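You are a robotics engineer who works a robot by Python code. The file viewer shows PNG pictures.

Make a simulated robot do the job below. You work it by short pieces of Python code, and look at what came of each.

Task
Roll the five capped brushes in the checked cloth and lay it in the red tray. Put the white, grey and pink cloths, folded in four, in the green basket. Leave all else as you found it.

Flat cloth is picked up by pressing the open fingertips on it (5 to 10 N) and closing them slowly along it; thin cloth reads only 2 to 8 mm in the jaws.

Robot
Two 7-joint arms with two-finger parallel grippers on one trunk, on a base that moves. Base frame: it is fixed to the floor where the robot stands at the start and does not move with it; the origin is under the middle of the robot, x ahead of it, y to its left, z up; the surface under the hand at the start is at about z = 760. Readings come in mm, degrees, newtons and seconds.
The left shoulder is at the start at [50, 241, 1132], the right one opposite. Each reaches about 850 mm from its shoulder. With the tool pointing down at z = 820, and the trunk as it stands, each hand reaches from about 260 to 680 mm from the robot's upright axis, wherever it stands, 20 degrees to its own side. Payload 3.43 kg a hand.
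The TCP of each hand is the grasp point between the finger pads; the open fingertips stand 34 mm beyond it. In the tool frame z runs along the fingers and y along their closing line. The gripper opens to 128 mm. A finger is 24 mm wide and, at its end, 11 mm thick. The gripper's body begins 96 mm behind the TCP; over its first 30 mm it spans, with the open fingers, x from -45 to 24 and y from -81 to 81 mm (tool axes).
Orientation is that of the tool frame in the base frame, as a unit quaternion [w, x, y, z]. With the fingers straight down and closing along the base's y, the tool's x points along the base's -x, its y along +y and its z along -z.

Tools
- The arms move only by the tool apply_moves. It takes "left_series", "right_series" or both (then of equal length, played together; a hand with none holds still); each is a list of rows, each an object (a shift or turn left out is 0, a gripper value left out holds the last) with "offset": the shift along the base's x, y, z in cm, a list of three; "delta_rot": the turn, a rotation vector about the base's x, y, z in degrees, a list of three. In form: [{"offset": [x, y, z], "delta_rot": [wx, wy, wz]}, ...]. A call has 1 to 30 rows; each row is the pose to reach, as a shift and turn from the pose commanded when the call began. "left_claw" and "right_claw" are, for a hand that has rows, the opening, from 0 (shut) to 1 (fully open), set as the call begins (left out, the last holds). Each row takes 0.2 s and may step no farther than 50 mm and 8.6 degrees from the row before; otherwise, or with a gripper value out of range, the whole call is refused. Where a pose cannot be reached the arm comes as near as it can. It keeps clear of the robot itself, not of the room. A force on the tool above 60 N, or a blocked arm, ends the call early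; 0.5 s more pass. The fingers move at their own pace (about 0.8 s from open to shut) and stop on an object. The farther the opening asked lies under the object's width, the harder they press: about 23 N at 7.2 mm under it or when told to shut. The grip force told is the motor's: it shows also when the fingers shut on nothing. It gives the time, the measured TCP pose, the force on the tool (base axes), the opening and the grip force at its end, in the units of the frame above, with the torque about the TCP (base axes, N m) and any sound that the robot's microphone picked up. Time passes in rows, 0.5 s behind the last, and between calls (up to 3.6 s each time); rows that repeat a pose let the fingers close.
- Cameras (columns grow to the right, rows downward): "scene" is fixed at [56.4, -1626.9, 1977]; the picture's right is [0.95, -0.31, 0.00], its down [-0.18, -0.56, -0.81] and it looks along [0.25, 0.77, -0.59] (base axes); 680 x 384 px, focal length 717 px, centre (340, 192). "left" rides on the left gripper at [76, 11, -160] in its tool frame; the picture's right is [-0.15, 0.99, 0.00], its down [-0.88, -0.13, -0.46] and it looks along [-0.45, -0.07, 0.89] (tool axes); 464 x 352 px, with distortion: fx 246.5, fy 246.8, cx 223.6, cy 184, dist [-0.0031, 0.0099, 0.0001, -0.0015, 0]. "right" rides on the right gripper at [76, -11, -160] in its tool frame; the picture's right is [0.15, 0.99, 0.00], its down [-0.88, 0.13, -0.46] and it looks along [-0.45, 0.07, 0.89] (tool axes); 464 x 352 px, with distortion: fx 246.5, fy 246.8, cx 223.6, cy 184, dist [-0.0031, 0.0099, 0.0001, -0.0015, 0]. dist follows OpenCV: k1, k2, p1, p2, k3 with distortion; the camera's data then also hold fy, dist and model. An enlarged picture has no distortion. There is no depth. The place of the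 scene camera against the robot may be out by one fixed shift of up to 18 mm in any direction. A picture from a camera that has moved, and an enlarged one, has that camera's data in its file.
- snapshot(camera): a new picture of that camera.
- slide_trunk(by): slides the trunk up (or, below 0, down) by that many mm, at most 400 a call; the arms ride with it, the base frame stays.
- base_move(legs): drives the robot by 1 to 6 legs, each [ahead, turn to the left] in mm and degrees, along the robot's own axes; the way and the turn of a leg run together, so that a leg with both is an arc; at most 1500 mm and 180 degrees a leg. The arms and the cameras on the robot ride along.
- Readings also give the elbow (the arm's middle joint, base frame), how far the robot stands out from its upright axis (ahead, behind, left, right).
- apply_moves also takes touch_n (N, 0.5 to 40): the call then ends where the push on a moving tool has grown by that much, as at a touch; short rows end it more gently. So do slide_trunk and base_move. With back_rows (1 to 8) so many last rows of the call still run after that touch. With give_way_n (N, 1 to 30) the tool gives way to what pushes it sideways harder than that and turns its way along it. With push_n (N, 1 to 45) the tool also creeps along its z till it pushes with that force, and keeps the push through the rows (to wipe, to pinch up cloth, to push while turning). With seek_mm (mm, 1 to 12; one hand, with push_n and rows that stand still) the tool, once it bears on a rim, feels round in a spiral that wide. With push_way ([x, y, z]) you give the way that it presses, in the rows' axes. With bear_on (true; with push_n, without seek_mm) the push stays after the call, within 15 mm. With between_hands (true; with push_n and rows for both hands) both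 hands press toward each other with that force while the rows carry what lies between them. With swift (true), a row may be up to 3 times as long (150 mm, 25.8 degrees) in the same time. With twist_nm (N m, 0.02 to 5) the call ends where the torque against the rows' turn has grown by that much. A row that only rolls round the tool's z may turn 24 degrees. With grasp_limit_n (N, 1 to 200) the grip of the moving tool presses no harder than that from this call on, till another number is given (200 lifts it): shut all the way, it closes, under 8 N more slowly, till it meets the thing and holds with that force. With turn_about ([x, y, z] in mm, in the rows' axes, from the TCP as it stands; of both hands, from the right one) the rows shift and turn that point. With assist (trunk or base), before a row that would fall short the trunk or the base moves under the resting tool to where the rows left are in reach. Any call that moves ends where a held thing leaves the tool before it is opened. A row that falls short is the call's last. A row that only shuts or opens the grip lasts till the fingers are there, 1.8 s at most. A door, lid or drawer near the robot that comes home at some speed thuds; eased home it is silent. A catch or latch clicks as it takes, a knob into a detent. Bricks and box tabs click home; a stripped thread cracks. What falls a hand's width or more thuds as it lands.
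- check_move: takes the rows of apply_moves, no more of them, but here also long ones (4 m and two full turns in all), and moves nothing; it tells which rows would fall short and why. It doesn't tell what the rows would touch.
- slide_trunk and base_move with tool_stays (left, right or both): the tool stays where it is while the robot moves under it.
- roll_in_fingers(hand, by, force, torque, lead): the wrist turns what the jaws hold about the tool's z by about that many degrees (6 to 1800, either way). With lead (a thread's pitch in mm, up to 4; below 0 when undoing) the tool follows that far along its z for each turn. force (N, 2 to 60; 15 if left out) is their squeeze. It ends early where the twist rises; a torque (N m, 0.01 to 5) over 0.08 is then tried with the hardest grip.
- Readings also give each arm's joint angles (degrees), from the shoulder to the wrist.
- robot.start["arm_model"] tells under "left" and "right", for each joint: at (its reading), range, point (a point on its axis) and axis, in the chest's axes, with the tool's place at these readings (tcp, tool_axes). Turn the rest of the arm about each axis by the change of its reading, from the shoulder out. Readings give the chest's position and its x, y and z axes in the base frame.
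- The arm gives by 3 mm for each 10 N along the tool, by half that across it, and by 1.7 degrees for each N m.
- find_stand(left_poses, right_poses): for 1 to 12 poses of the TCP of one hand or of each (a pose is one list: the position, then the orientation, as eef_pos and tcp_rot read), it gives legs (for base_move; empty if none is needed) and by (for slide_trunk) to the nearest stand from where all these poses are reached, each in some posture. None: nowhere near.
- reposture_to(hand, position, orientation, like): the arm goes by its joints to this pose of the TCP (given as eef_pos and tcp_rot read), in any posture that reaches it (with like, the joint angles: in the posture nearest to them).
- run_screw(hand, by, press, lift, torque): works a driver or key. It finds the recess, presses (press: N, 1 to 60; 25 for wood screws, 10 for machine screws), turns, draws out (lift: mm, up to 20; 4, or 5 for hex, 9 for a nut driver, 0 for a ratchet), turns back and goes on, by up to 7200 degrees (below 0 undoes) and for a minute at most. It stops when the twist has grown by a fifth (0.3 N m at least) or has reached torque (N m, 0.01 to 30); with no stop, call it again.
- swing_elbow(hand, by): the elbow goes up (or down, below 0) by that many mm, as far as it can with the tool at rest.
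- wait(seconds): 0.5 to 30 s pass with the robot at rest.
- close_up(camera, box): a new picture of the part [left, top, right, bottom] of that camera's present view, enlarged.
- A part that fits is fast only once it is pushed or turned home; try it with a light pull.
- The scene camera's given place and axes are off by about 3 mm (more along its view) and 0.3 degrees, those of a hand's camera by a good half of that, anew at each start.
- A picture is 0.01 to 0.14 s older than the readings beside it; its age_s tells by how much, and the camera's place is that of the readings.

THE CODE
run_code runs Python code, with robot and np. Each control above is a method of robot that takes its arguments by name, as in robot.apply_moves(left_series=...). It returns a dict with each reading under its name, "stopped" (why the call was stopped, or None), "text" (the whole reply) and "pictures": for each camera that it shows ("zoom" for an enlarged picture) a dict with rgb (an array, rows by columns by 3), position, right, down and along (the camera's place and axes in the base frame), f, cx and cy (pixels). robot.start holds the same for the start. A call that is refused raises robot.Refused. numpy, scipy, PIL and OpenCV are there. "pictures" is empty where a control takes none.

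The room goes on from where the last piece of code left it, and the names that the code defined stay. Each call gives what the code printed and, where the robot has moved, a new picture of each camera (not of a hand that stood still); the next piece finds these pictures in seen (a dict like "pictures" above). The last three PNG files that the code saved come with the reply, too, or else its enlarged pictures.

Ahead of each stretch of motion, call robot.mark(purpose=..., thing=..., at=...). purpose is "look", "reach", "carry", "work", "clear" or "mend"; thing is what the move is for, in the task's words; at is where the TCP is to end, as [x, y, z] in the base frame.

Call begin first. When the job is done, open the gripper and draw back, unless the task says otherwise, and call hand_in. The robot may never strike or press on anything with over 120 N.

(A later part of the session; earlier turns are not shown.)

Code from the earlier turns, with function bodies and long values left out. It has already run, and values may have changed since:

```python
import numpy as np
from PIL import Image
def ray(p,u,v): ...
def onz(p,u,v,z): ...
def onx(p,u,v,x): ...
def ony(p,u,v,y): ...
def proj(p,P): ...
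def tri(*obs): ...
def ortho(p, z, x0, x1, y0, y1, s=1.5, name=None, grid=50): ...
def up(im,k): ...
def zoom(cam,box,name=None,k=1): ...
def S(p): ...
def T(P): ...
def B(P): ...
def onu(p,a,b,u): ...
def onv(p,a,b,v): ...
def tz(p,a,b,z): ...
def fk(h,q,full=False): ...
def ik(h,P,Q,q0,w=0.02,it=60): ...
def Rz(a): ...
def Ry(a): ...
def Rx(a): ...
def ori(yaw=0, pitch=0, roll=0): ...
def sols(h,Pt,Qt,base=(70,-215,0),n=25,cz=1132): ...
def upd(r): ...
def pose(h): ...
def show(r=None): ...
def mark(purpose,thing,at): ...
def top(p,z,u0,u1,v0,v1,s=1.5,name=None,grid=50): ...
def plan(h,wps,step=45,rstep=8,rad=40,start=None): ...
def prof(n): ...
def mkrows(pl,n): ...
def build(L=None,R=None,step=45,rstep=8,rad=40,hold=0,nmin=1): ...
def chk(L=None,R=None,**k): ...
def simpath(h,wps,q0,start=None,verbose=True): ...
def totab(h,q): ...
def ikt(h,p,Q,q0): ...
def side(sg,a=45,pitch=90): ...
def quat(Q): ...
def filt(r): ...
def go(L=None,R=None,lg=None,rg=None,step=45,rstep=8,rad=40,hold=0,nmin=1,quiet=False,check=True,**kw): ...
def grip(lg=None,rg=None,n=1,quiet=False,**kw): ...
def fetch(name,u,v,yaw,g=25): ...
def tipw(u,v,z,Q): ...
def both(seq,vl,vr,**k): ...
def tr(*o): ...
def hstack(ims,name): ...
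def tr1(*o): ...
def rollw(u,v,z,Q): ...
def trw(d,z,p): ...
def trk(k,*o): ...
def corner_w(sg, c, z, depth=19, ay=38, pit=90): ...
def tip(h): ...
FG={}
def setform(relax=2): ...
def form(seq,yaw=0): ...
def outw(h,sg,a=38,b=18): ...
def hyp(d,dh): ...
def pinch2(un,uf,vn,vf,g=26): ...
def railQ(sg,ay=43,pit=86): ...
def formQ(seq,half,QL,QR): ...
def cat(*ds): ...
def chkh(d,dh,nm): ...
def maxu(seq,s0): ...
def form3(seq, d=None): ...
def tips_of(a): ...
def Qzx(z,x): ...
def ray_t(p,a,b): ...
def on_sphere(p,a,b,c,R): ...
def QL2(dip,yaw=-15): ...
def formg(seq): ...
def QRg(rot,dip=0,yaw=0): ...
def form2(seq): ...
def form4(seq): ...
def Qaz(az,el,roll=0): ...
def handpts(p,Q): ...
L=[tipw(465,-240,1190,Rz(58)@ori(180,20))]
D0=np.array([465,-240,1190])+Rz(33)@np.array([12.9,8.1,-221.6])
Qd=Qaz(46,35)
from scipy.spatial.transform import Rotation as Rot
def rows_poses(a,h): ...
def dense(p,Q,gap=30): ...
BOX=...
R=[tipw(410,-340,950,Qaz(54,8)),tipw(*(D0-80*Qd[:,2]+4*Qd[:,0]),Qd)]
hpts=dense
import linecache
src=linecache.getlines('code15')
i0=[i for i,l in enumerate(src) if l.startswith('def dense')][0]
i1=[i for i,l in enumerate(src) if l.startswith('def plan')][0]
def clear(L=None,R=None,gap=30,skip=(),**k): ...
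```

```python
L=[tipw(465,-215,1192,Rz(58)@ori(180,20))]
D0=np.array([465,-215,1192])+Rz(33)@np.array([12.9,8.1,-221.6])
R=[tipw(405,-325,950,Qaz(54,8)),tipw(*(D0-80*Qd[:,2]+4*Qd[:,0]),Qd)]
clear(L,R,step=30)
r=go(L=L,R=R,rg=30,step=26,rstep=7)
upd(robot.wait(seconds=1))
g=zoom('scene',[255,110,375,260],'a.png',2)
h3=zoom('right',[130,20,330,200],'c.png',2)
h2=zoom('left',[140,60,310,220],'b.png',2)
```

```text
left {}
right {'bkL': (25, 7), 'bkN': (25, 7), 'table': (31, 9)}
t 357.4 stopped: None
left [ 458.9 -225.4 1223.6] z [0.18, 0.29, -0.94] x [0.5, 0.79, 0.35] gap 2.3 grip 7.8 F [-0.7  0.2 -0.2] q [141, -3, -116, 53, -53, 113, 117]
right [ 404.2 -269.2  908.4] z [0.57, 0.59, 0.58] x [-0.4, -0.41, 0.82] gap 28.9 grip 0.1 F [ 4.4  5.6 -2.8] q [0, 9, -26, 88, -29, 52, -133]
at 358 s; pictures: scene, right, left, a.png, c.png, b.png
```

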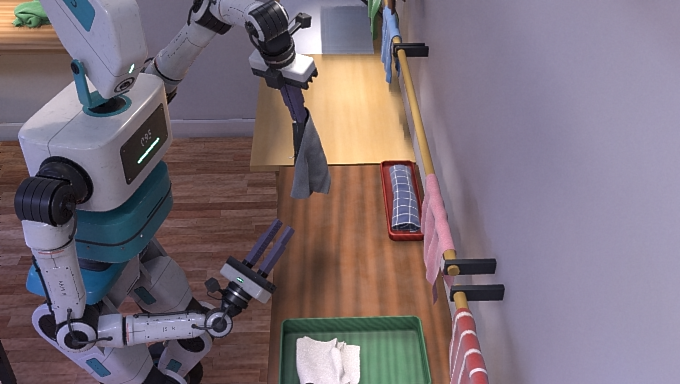

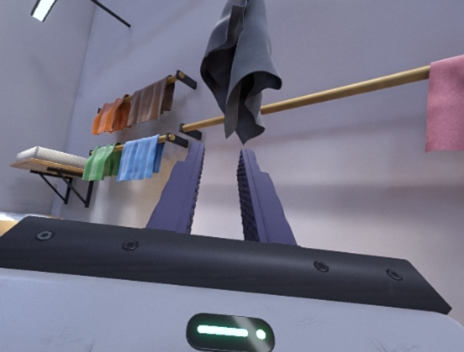

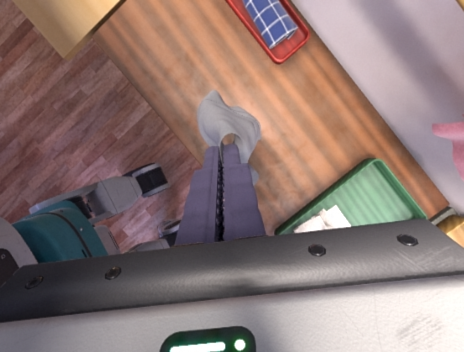

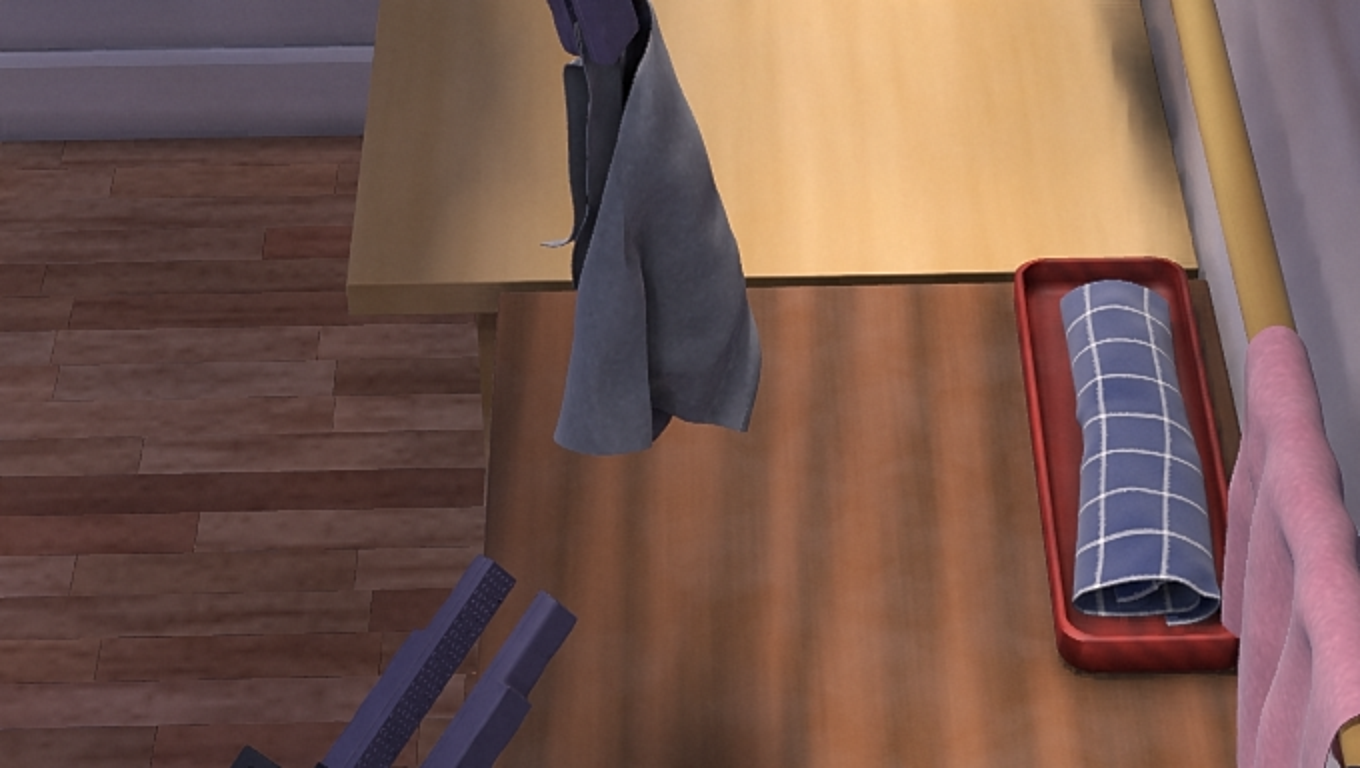

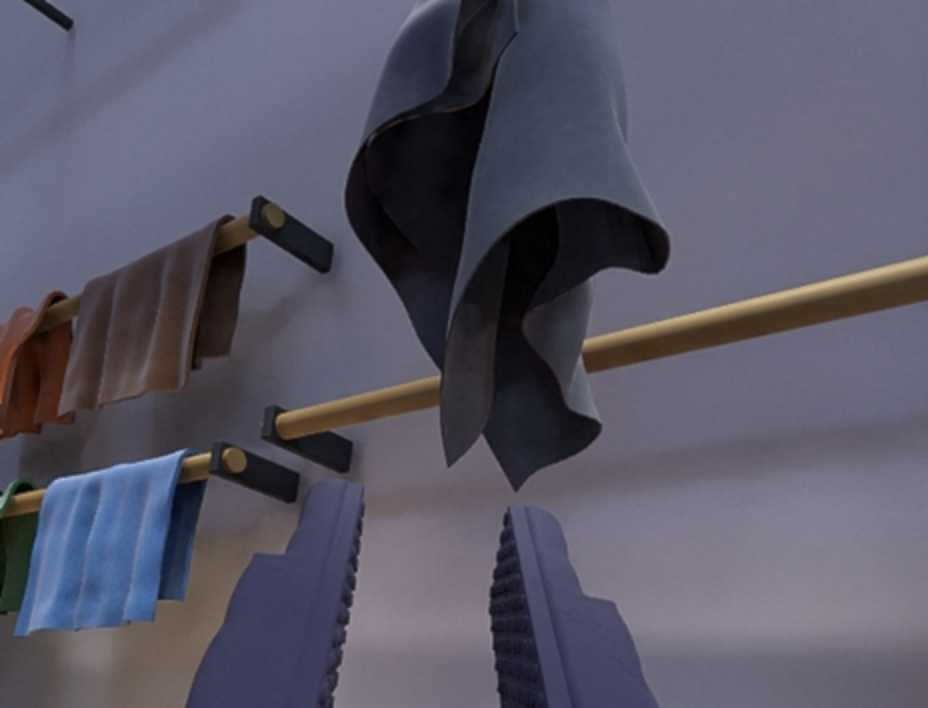

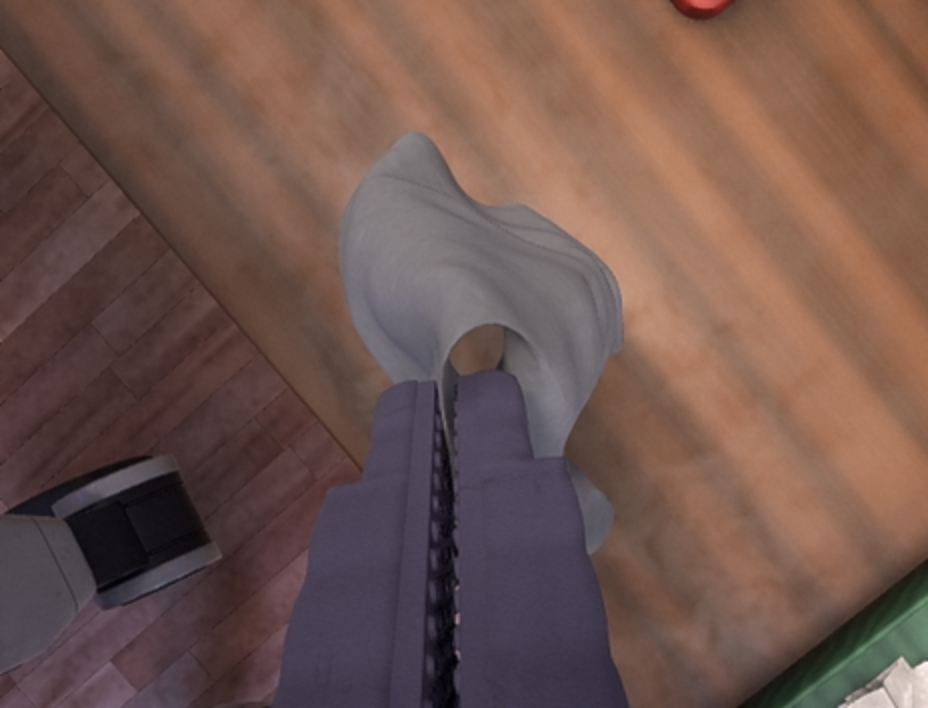

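```python
c=tip('left'); print(c,D0)
o,d=ray_t(h3,448/2,467/2)
for t in range(250,310,10):
    P=o+d*t; print(P.round(0),'R',np.linalg.norm(P-c).round(0),(2*proj(S(g),B(P))).round(0))
o,d=ray_t(h3,517/2,491/2)
for t in range(290,380,15):
    P=o+d*t; print('C',P.round(0),'R',np.linalg.norm(P-c).round(0),(2*proj(S(g),B(P))).round(0))
hA=h3
gz=zoom('scene',[290,170,335,205],'a.png',2)
```

```text
[ 465.1 -215.3 1191.5] [ 471.4 -201.2  970.4]
[ 449. -225.  960.] R 232.0 [585. 494.]
[ 456. -219.  963.] R 229.0 [601. 480.]
[ 463. -212.  966.] R 225.0 [616. 465.]
[ 470. -206.  969.] R 222.0 [631. 451.]
[ 476. -199.  973.] R 220.0 [646. 437.]
[ 483. -193.  976.] R 218.0 [661. 423.]
C [ 491. -214.  968.] R 225.0 [678. 463.]
C [ 502. -205.  973.] R 222.0 [702. 443.]
C [ 514. -197.  977.] R 220.0 [726. 423.]
C [ 525. -188.  982.] R 220.0 [750. 403.]
C [ 536. -179.  987.] R 220.0 [773. 384.]
C [ 547. -170.  991.] R 221.0 [797. 364.]
at 358 s; pictures: a.png
```

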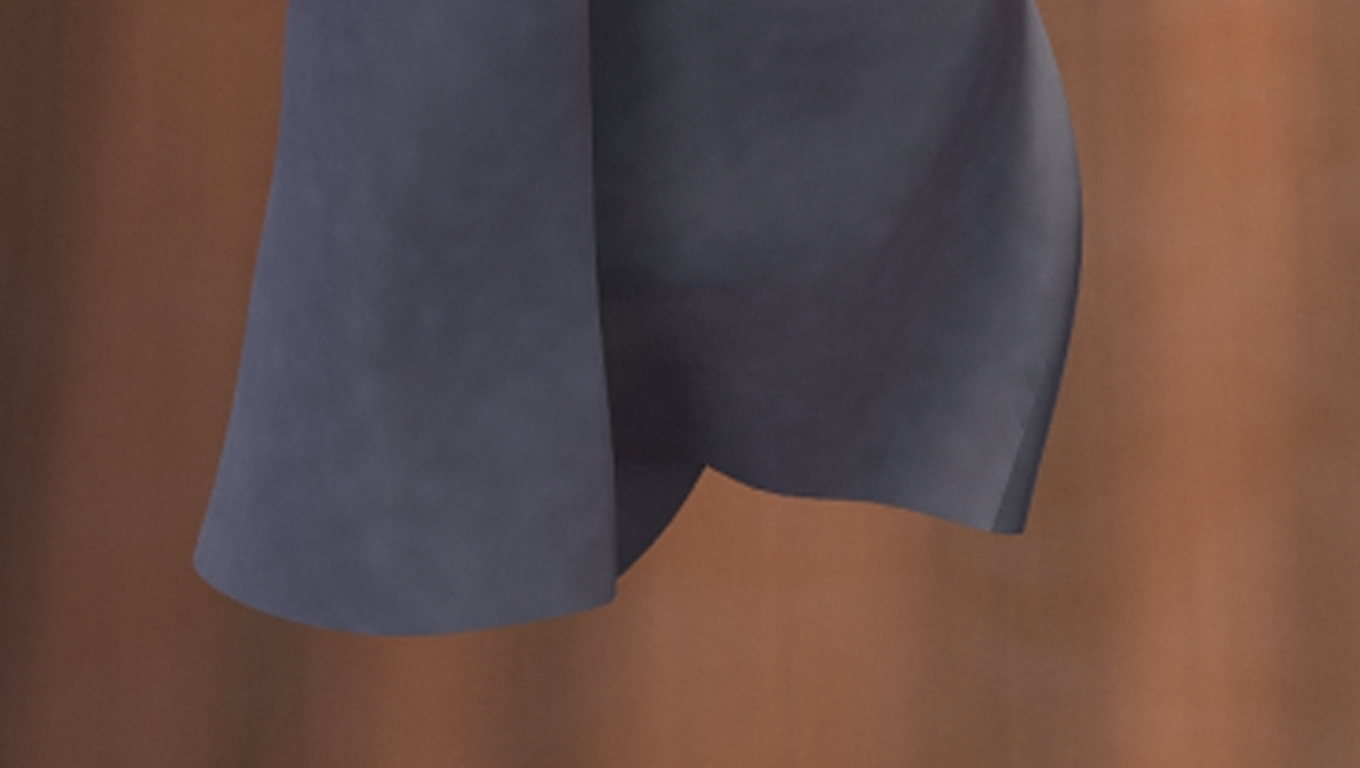

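```python
D=np.array([470,-206,969.]); Qd=Qaz(44,38)
tg=D+22*Qd[:,2]+10*Qd[:,0]+3*np.array([0.7,-0.7,0])
r=go(R=[tipw(*(tg-45*Qd[:,2]),Qd),tipw(*tg,Qd)],step=22,rad=15,quiet=True)
h3=zoom('right',[150,70,300,220],'b.png',2)
g=zoom('scene',[275,160,350,230],'a.png',2)
```

```text
at 360 s; pictures: scene, right, b.png, a.png
```

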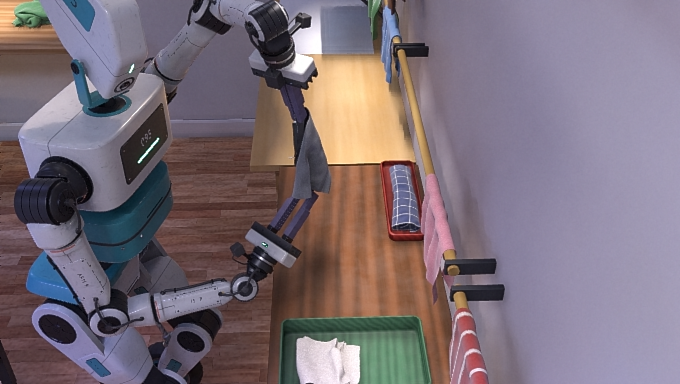

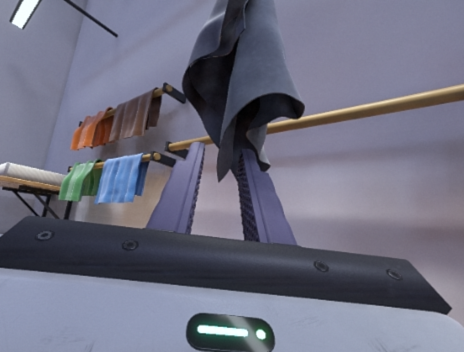

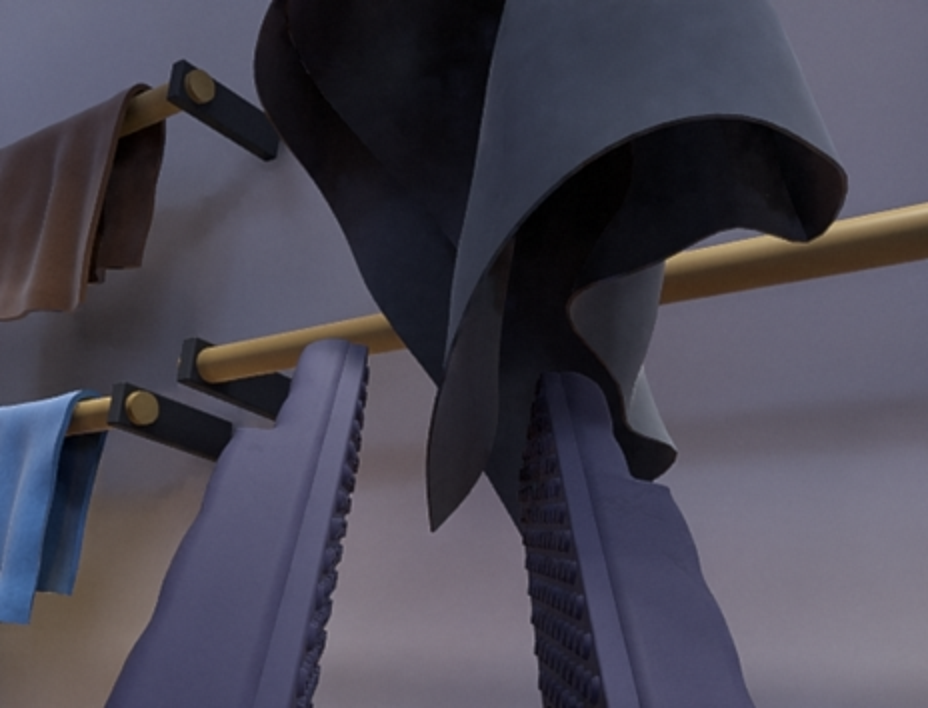

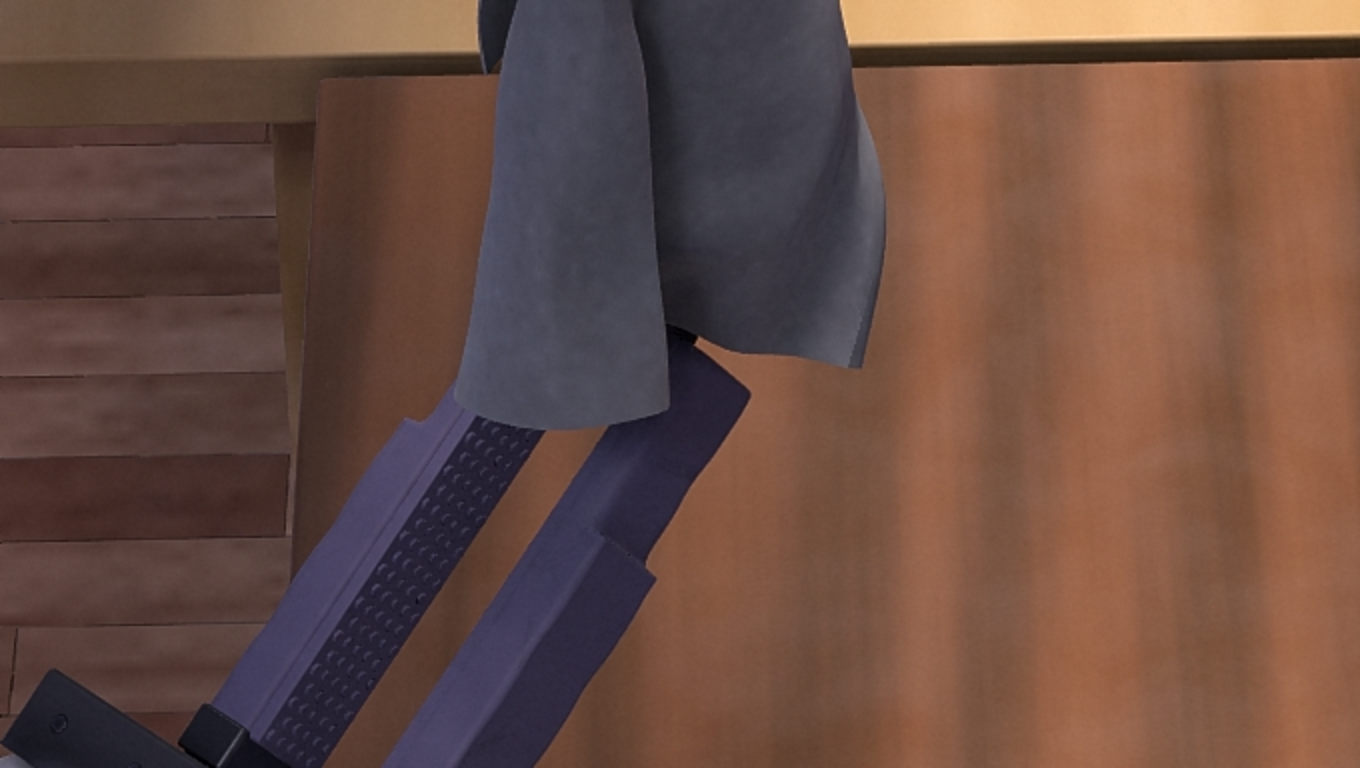

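```python
P,e=tr((hA,448,467),(h3,434,532)); loc=pose('right')[1].T@(P-tip('right')); print(P,e,loc)
if -32<loc[2]<-13 and abs(loc[0])<16:
    grip(rg=0,n=3)
    h3=zoom('right',[150,70,300,220],'b.png',2)
```

```text
[ 475.3 -200.8  972.1] [0.3, 0.3] [-12.2  -3.2 -15.4]
t 361.5 stopped: None
left [ 459.  -225.3 1223.5] z [0.18, 0.29, -0.94] x [0.5, 0.79, 0.35] gap 2.3 grip 7.3 F [-1.2 -0.2 -0.3] q [141, -3, -116, 53, -53, 113, 117]
right [ 461.5 -218.7  970. ] z [0.57, 0.55, 0.61] x [-0.44, -0.43, 0.79] gap 1.9 grip 22.4 F [ 2.6  4.5 -1.7] q [9, -1, -29, 86, -32, 44, -133]
at 362 s; pictures: scene, right, b.png
```

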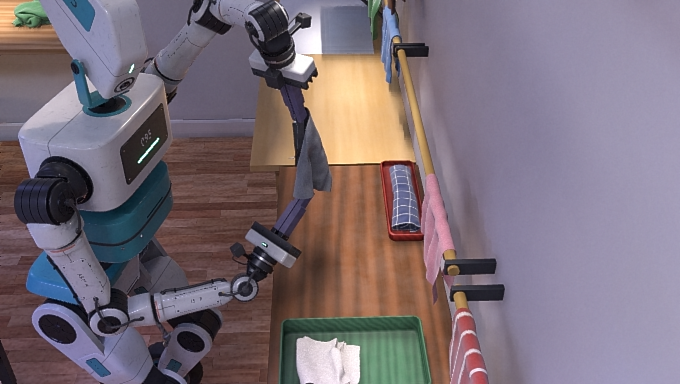

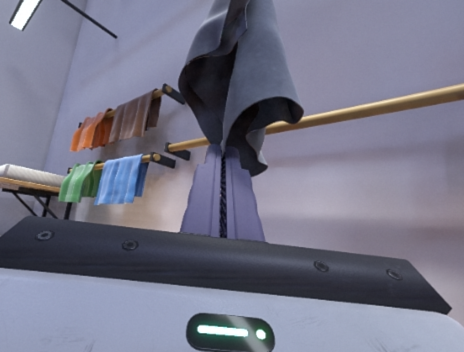

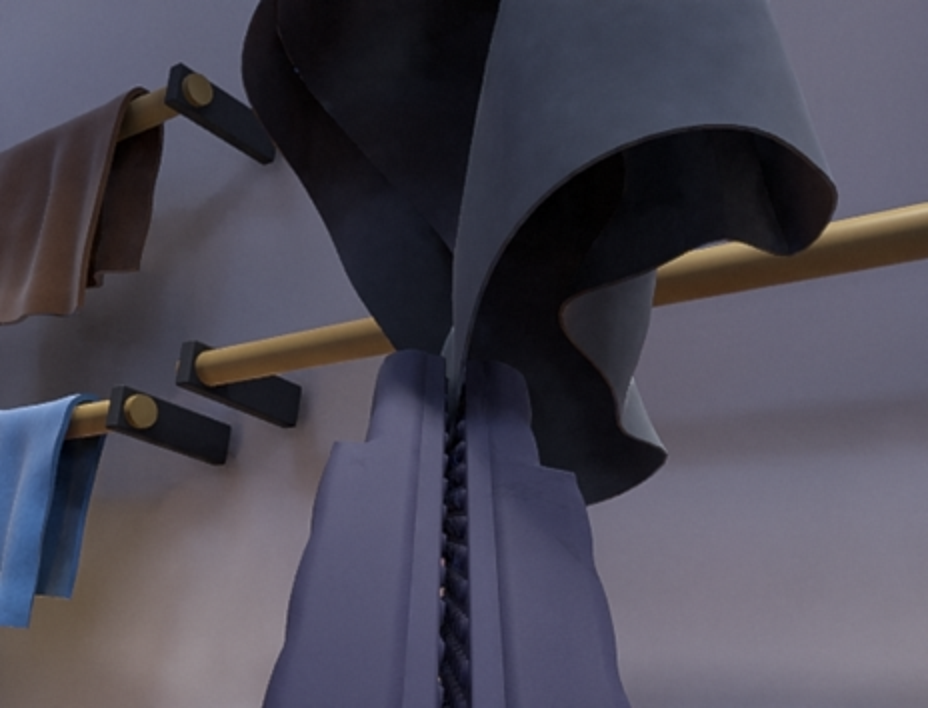

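```python
QRh=Ry(85)@FG['QR']
R=[tipw(455,-270,1015,Qzx((0.45,0.87,0.2),(0.25,-0.35,0.9))),tipw(440,-335,1085,Qzx((0.2,0.92,-0.33),(0.85,0,0.5))),tipw(445,-360,1135,QRh)]
L=[tipw(480,-185,1130,Rz(45)@ori(180,18,-8)),tipw(490,-205,1040,Rz(25)@ori(180,12,-25)),tipw(485,-260,985,Rz(12)@ori(180,8,-40))]
a=build(L,R,30,7,40,0,1); t_=tips_of(a); print(np.linalg.norm(t_['left']-t_['right'],axis=1).round(0))
clear(L,R,step=30,rstep=7); chk(L=L,R=R,step=30,rstep=7)
dm=[np.min(np.linalg.norm(hpts(*pl,2)[:,None]-hpts(*pr,2)[None],axis=2)) for pl,pr in zip(rows_poses(a,'left'),rows_poses(a,'right'))]; print(np.round(dm))
```

```text
[192. 175. 160. 147. 136. 128. 122. 117. 113. 112. 116. 122. 128. 135. 143. 152. 160. 170. 179. 185.]
left {}
right {}
rows 20
every row is in reach
[178. 159. 143. 129. 116. 107. 100.  95.  91.  92.  97. 101. 105. 103.  96.  93.  91.  91.  94.  96.]
at 362 s; pictures: scene
```

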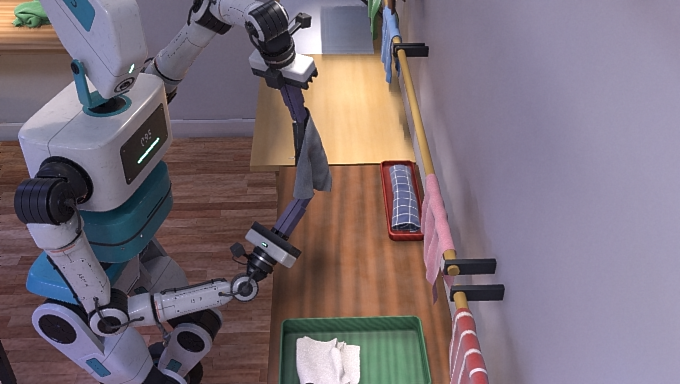

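```python
mark('mend','grey cloth: hang it from the corner',(445,-383,1160))
go(L=L,R=R,step=30,rstep=7,quiet=True)
grip(lg=30,n=2,grasp_limit_n=200,quiet=True)
QLp=railQ(1,80,85)
r=go(L=[tipw(487,-205,1010,Rz(8)@ori(180,6,-48)),tipw(455,-170,915,QLp)],step=35)
upd(robot.wait(seconds=1))
g=zoom('scene',[240,160,390,325],'a.png',2)
h2=zoom('left',[110,0,340,200],'b.png',2)
h3=zoom('right',[180,70,400,230],'c.png',2)
```

```text
t 370.9 stopped: None
left [ 449.7 -136.5  917.6] z [0.18, -0.98, -0.09] x [0.01, -0.09, 1.0] gap 30.4 grip 0.0 F [ 0.1 -2.2  2. ] q [13, 70, -39, 114, -15, 28, -108]
right [ 445.3 -383.4 1159.8] z [-0.01, 0.67, -0.74] x [1.0, 0.05, 0.03] gap 1.9 grip 23.1 F [ 0.6  1.6 -0.1] q [113, 31, -90, 65, -38, 91, 24]
at 373 s; pictures: scene, right, left, a.png, b.png, c.png
```

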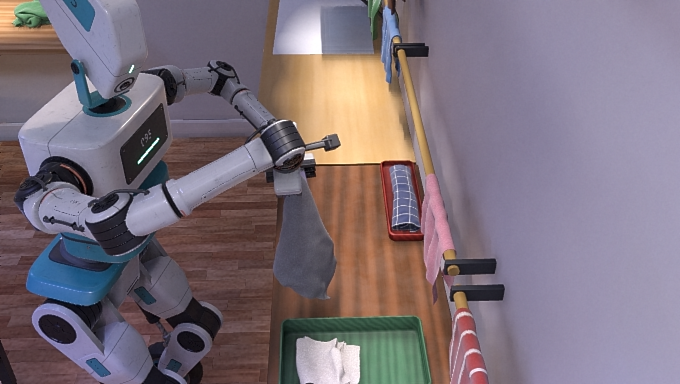

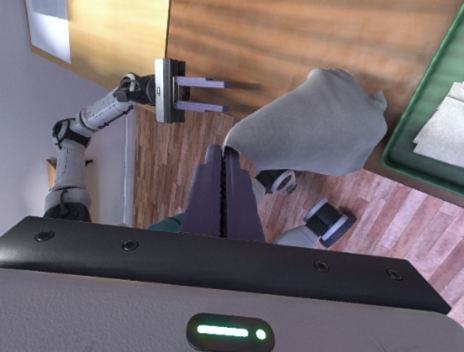

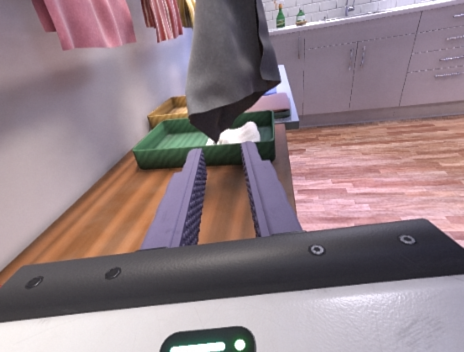

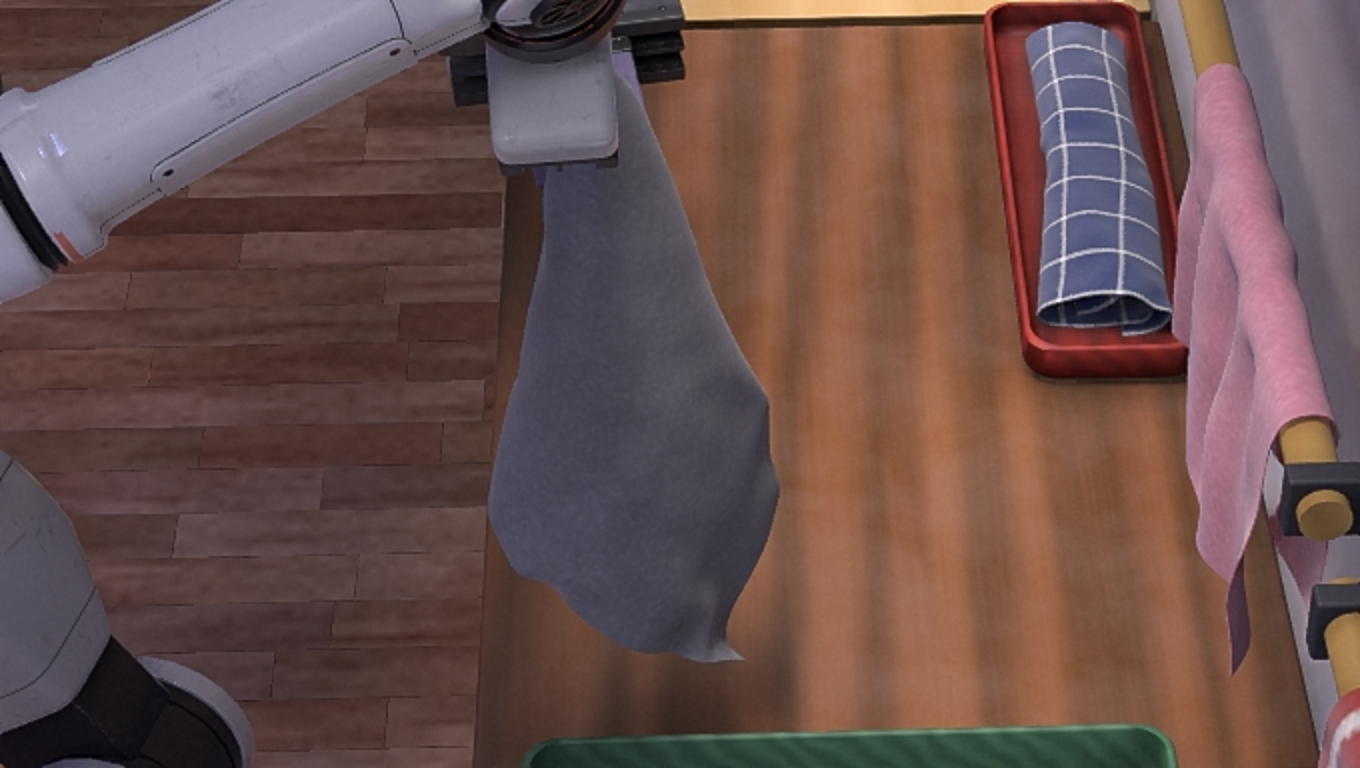

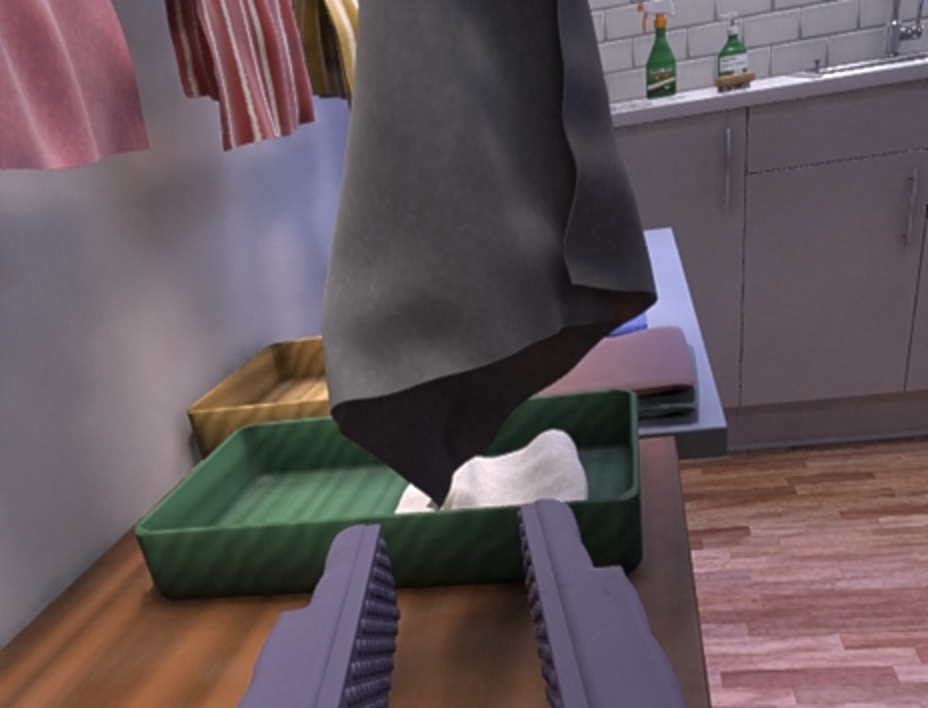

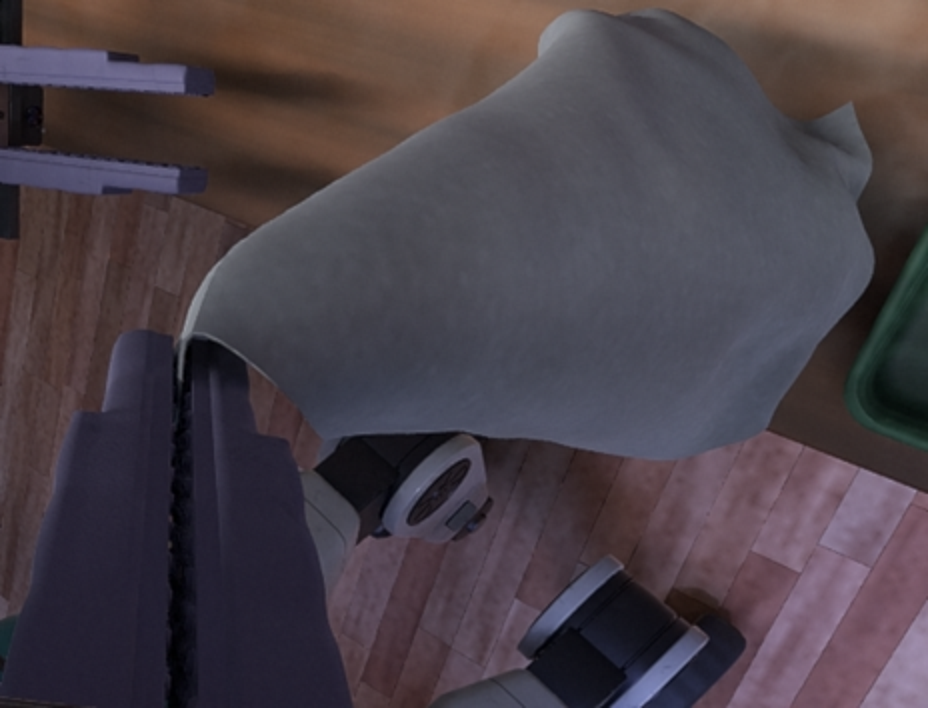

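```python
Qh2=Qzx((0.1,0.7,-0.7),(0.1,-0.7,-0.7))
R=[tipw(445,-360,1140,Qh2)]
clear(R=R); chk(R=R,rstep=7)
```

```text
right {}
rows 14
every row is in reach
at 373 s; pictures: scene
```

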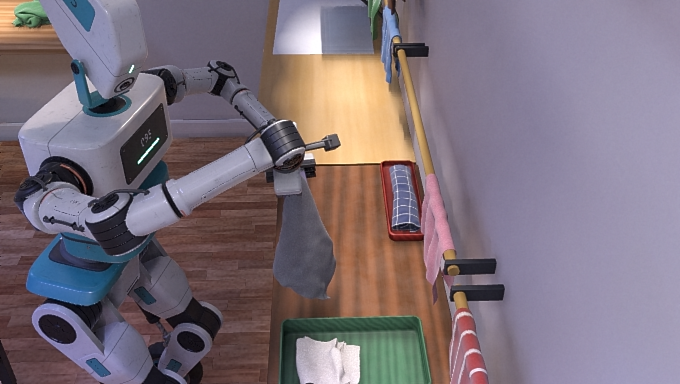

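```python
mark('mend','grey cloth: take the second corner',(445,-200,920))
r=go(R=R,rstep=7)
upd(robot.wait(seconds=1))
g=zoom('scene',[240,160,390,325],'a.png',2)
h2=zoom('left',[110,0,340,200],'b.png',2)
h3=zoom('right',[110,0,350,200],'c.png',2)
```

```text
t 376.4 stopped: None
left [ 449.3 -136.7  917.7] z [0.17, -0.98, -0.1] x [0.02, -0.09, 1.0] gap 30.4 grip 0.0 F [ 0.8 -1.7  2.4] q [14, 70, -39, 114, -15, 28, -108]
right [ 440.8 -384.1 1164.1] z [0.1, 0.7, -0.71] x [0.1, -0.71, -0.69] gap 1.9 grip 23.3 F [ 1.8  3.2 -2.3] q [123, 36, -106, 75, -27, 78, 108]
at 378 s; pictures: scene, right, a.png, b.png, c.png
```

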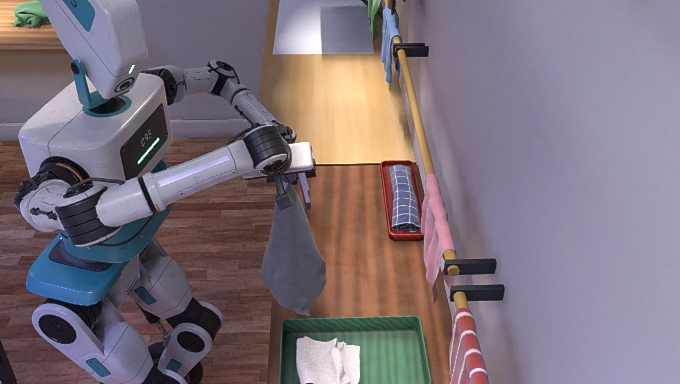

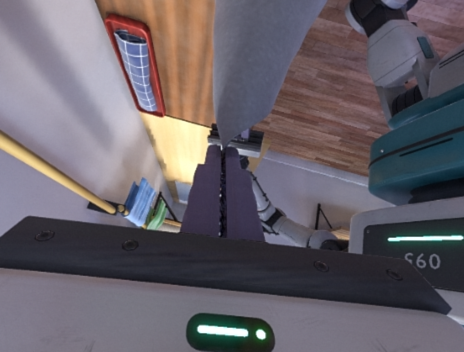

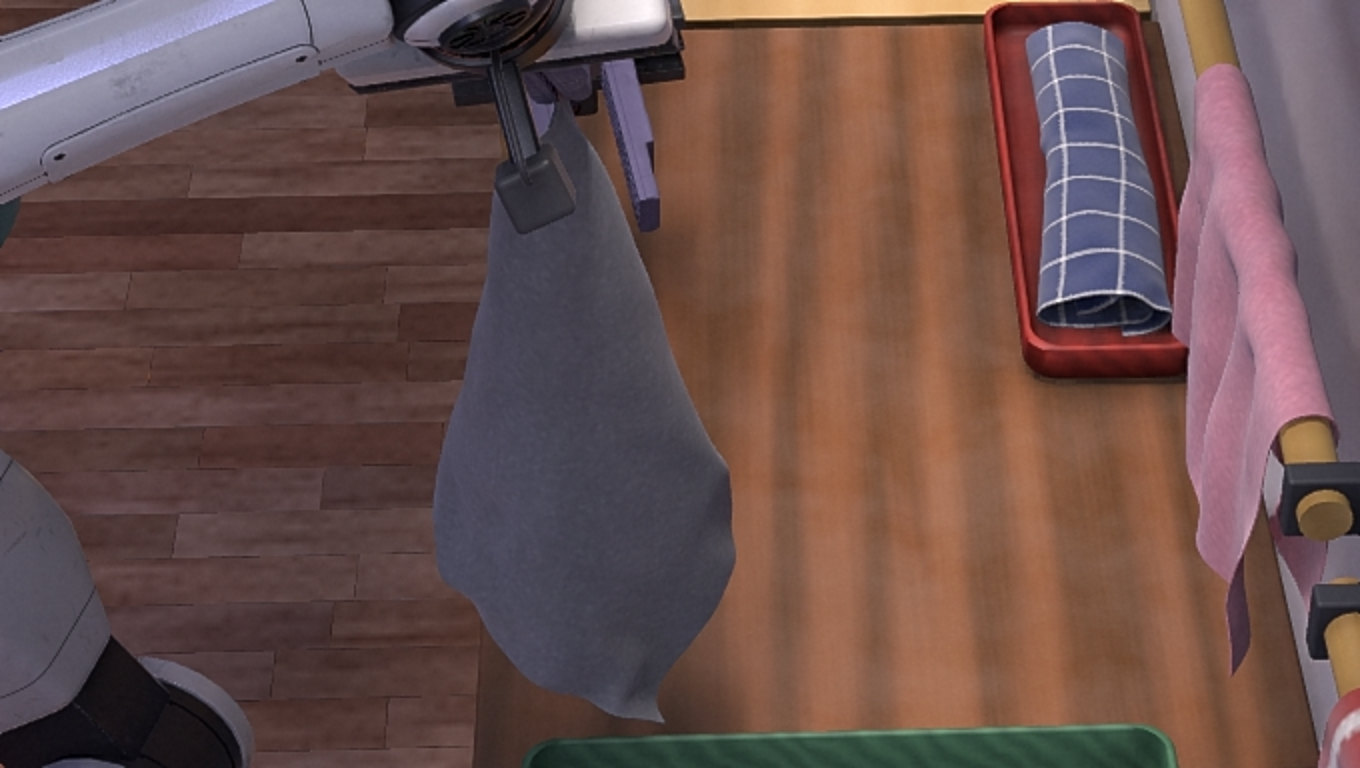

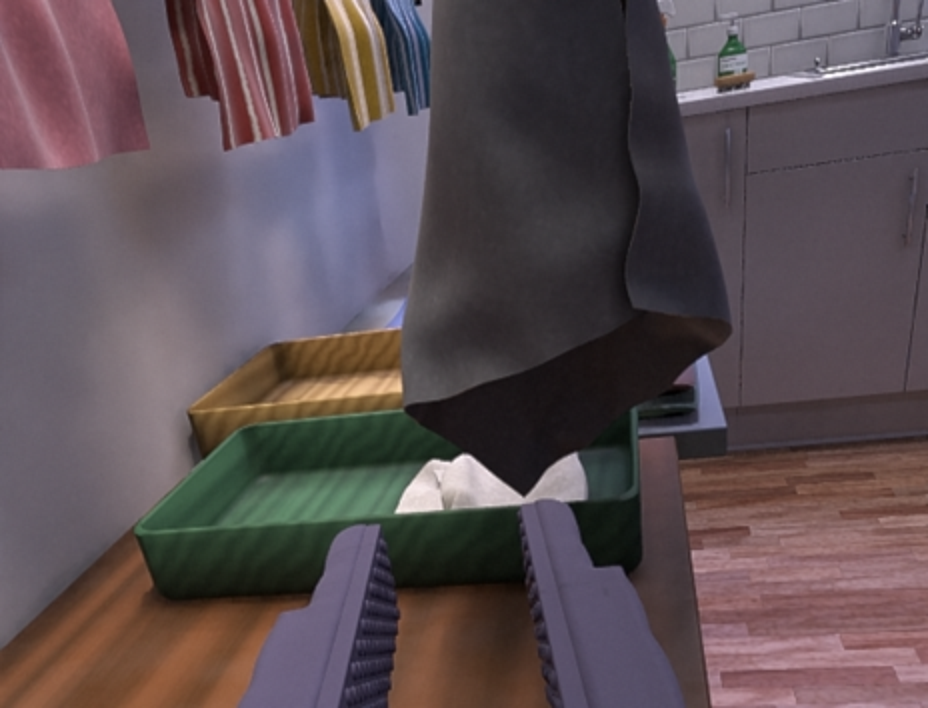

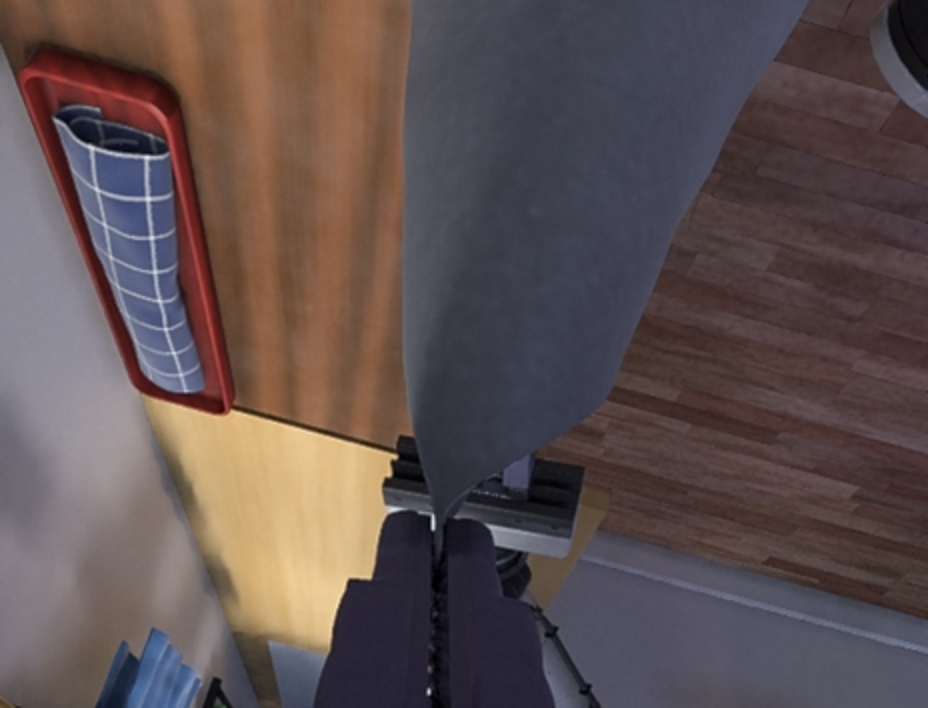

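```python
c=tip('right'); print(c)
for R_ in(225,235,245): print(R_,on_sphere(h2,635/2,308/2,c,R_))
print('left fold',tr((h2,403,408),(S(g),728,470)),'right fold',tr((h2,731,330),(S(g),434,515)),'bottom',tr((h2,526,496),(S(g),663,721)))
hz=zoom('left',[235,50,315,115],'b.png',2)
im=hz['rgb'].astype(float); im=np.clip((im-15)*2.6,0,255).astype(np.uint8); Image.fromarray(up(im,2)).save('b.png')
```

```text
[ 444.3 -360.3 1139.9]
225 (array([ 413. , -240.2,  952.2]), array([ 413.6, -389.7,  919. ]))
235 (array([ 412.9, -215.1,  957.8]), array([ 413.6, -414.8,  913.4]))
245 (array([ 412.8, -194.3,  962.4]), array([ 413.7, -435.5,  908.8]))
left fold (array([ 512.6, -349.3,  898.3]), [0.4, 0.4]) right fold (array([ 373.8, -385.5,  906.5]), [0.4, 0.4]) bottom (array([ 477.8, -435.9,  816.6]), [1.6, 1.6])
at 378 s; pictures: b.png
```

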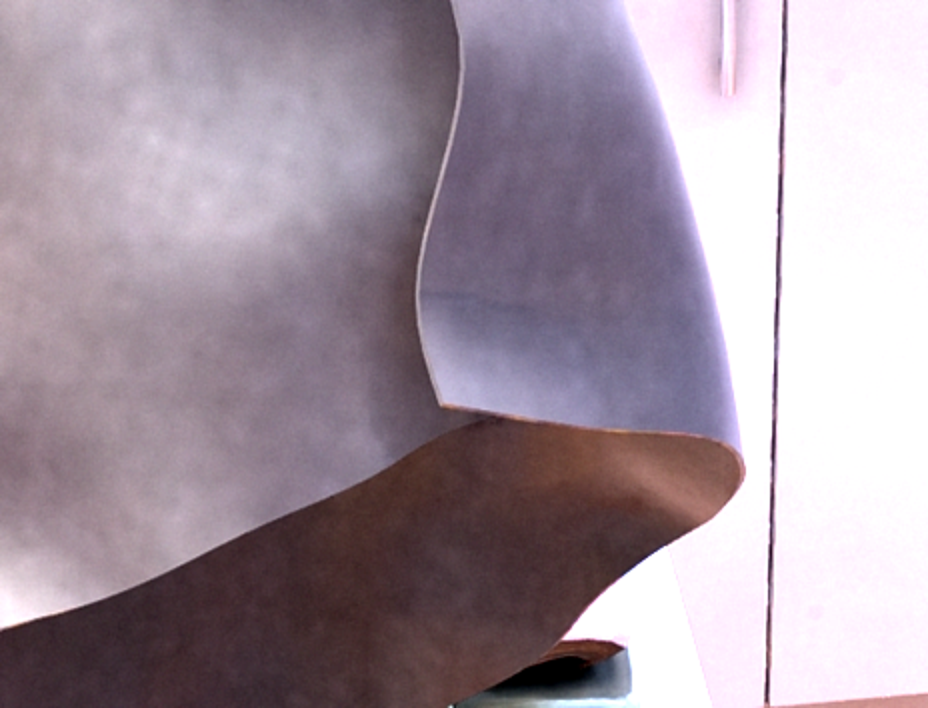

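```python
hA=h2; cA=tip('right'); QA=pose('right')[1]
R=[tipw(455,-345,1140,Rz(42)@QA)]
chk(R=R,rstep=6)
```

```text
rows 9
right hand would fall short: row 7, 8, 9 (row 7: joint 6 at its end (1 is at the shoulder); short by 3.0 mm and 3.0 degrees; the last pose is in reach with the trunk moved by 100.0 mm; with assist the robot looks for a place from which the rows are in reach)
at 378 s; pictures: scene
```

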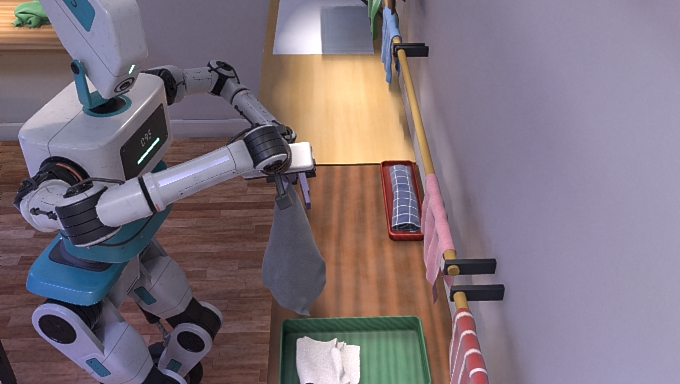

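```python
R=[tipw(445,-345,1138,Rz(28)@QA)]
L=[tipw(470,-195,918,railQ(1,96,85))]
r=go(L=L,R=R,rstep=5,step=20)
upd(robot.wait(seconds=1))
g=zoom('scene',[240,160,390,325],'a.png',2)
h2=zoom('left',[130,0,330,180],'b.png',2)
im=h2['rgb'].astype(float); im=np.clip((im-10)*1.8,0,255).astype(np.uint8); Image.fromarray(up(im,2)).save('b.png')
```

```text
t 379.6 stopped: None
left [ 474.  -160.7  920.4] z [-0.11, -0.99, -0.08] x [-0.01, -0.08, 1.0] gap 30.4 grip 0.0 F [ 1.  -0.2  1.5] q [34, 58, -49, 94, -27, 52, -96]
right [ 453.4 -367.  1162.3] z [-0.24, 0.67, -0.7] x [0.42, -0.58, -0.7] gap 1.9 grip 23.8 F [ 1.   2.1 -1.3] q [114, 16, -101, 40, -25, 108, 82]
at 381 s; pictures: scene, right, left, a.png, b.png
```

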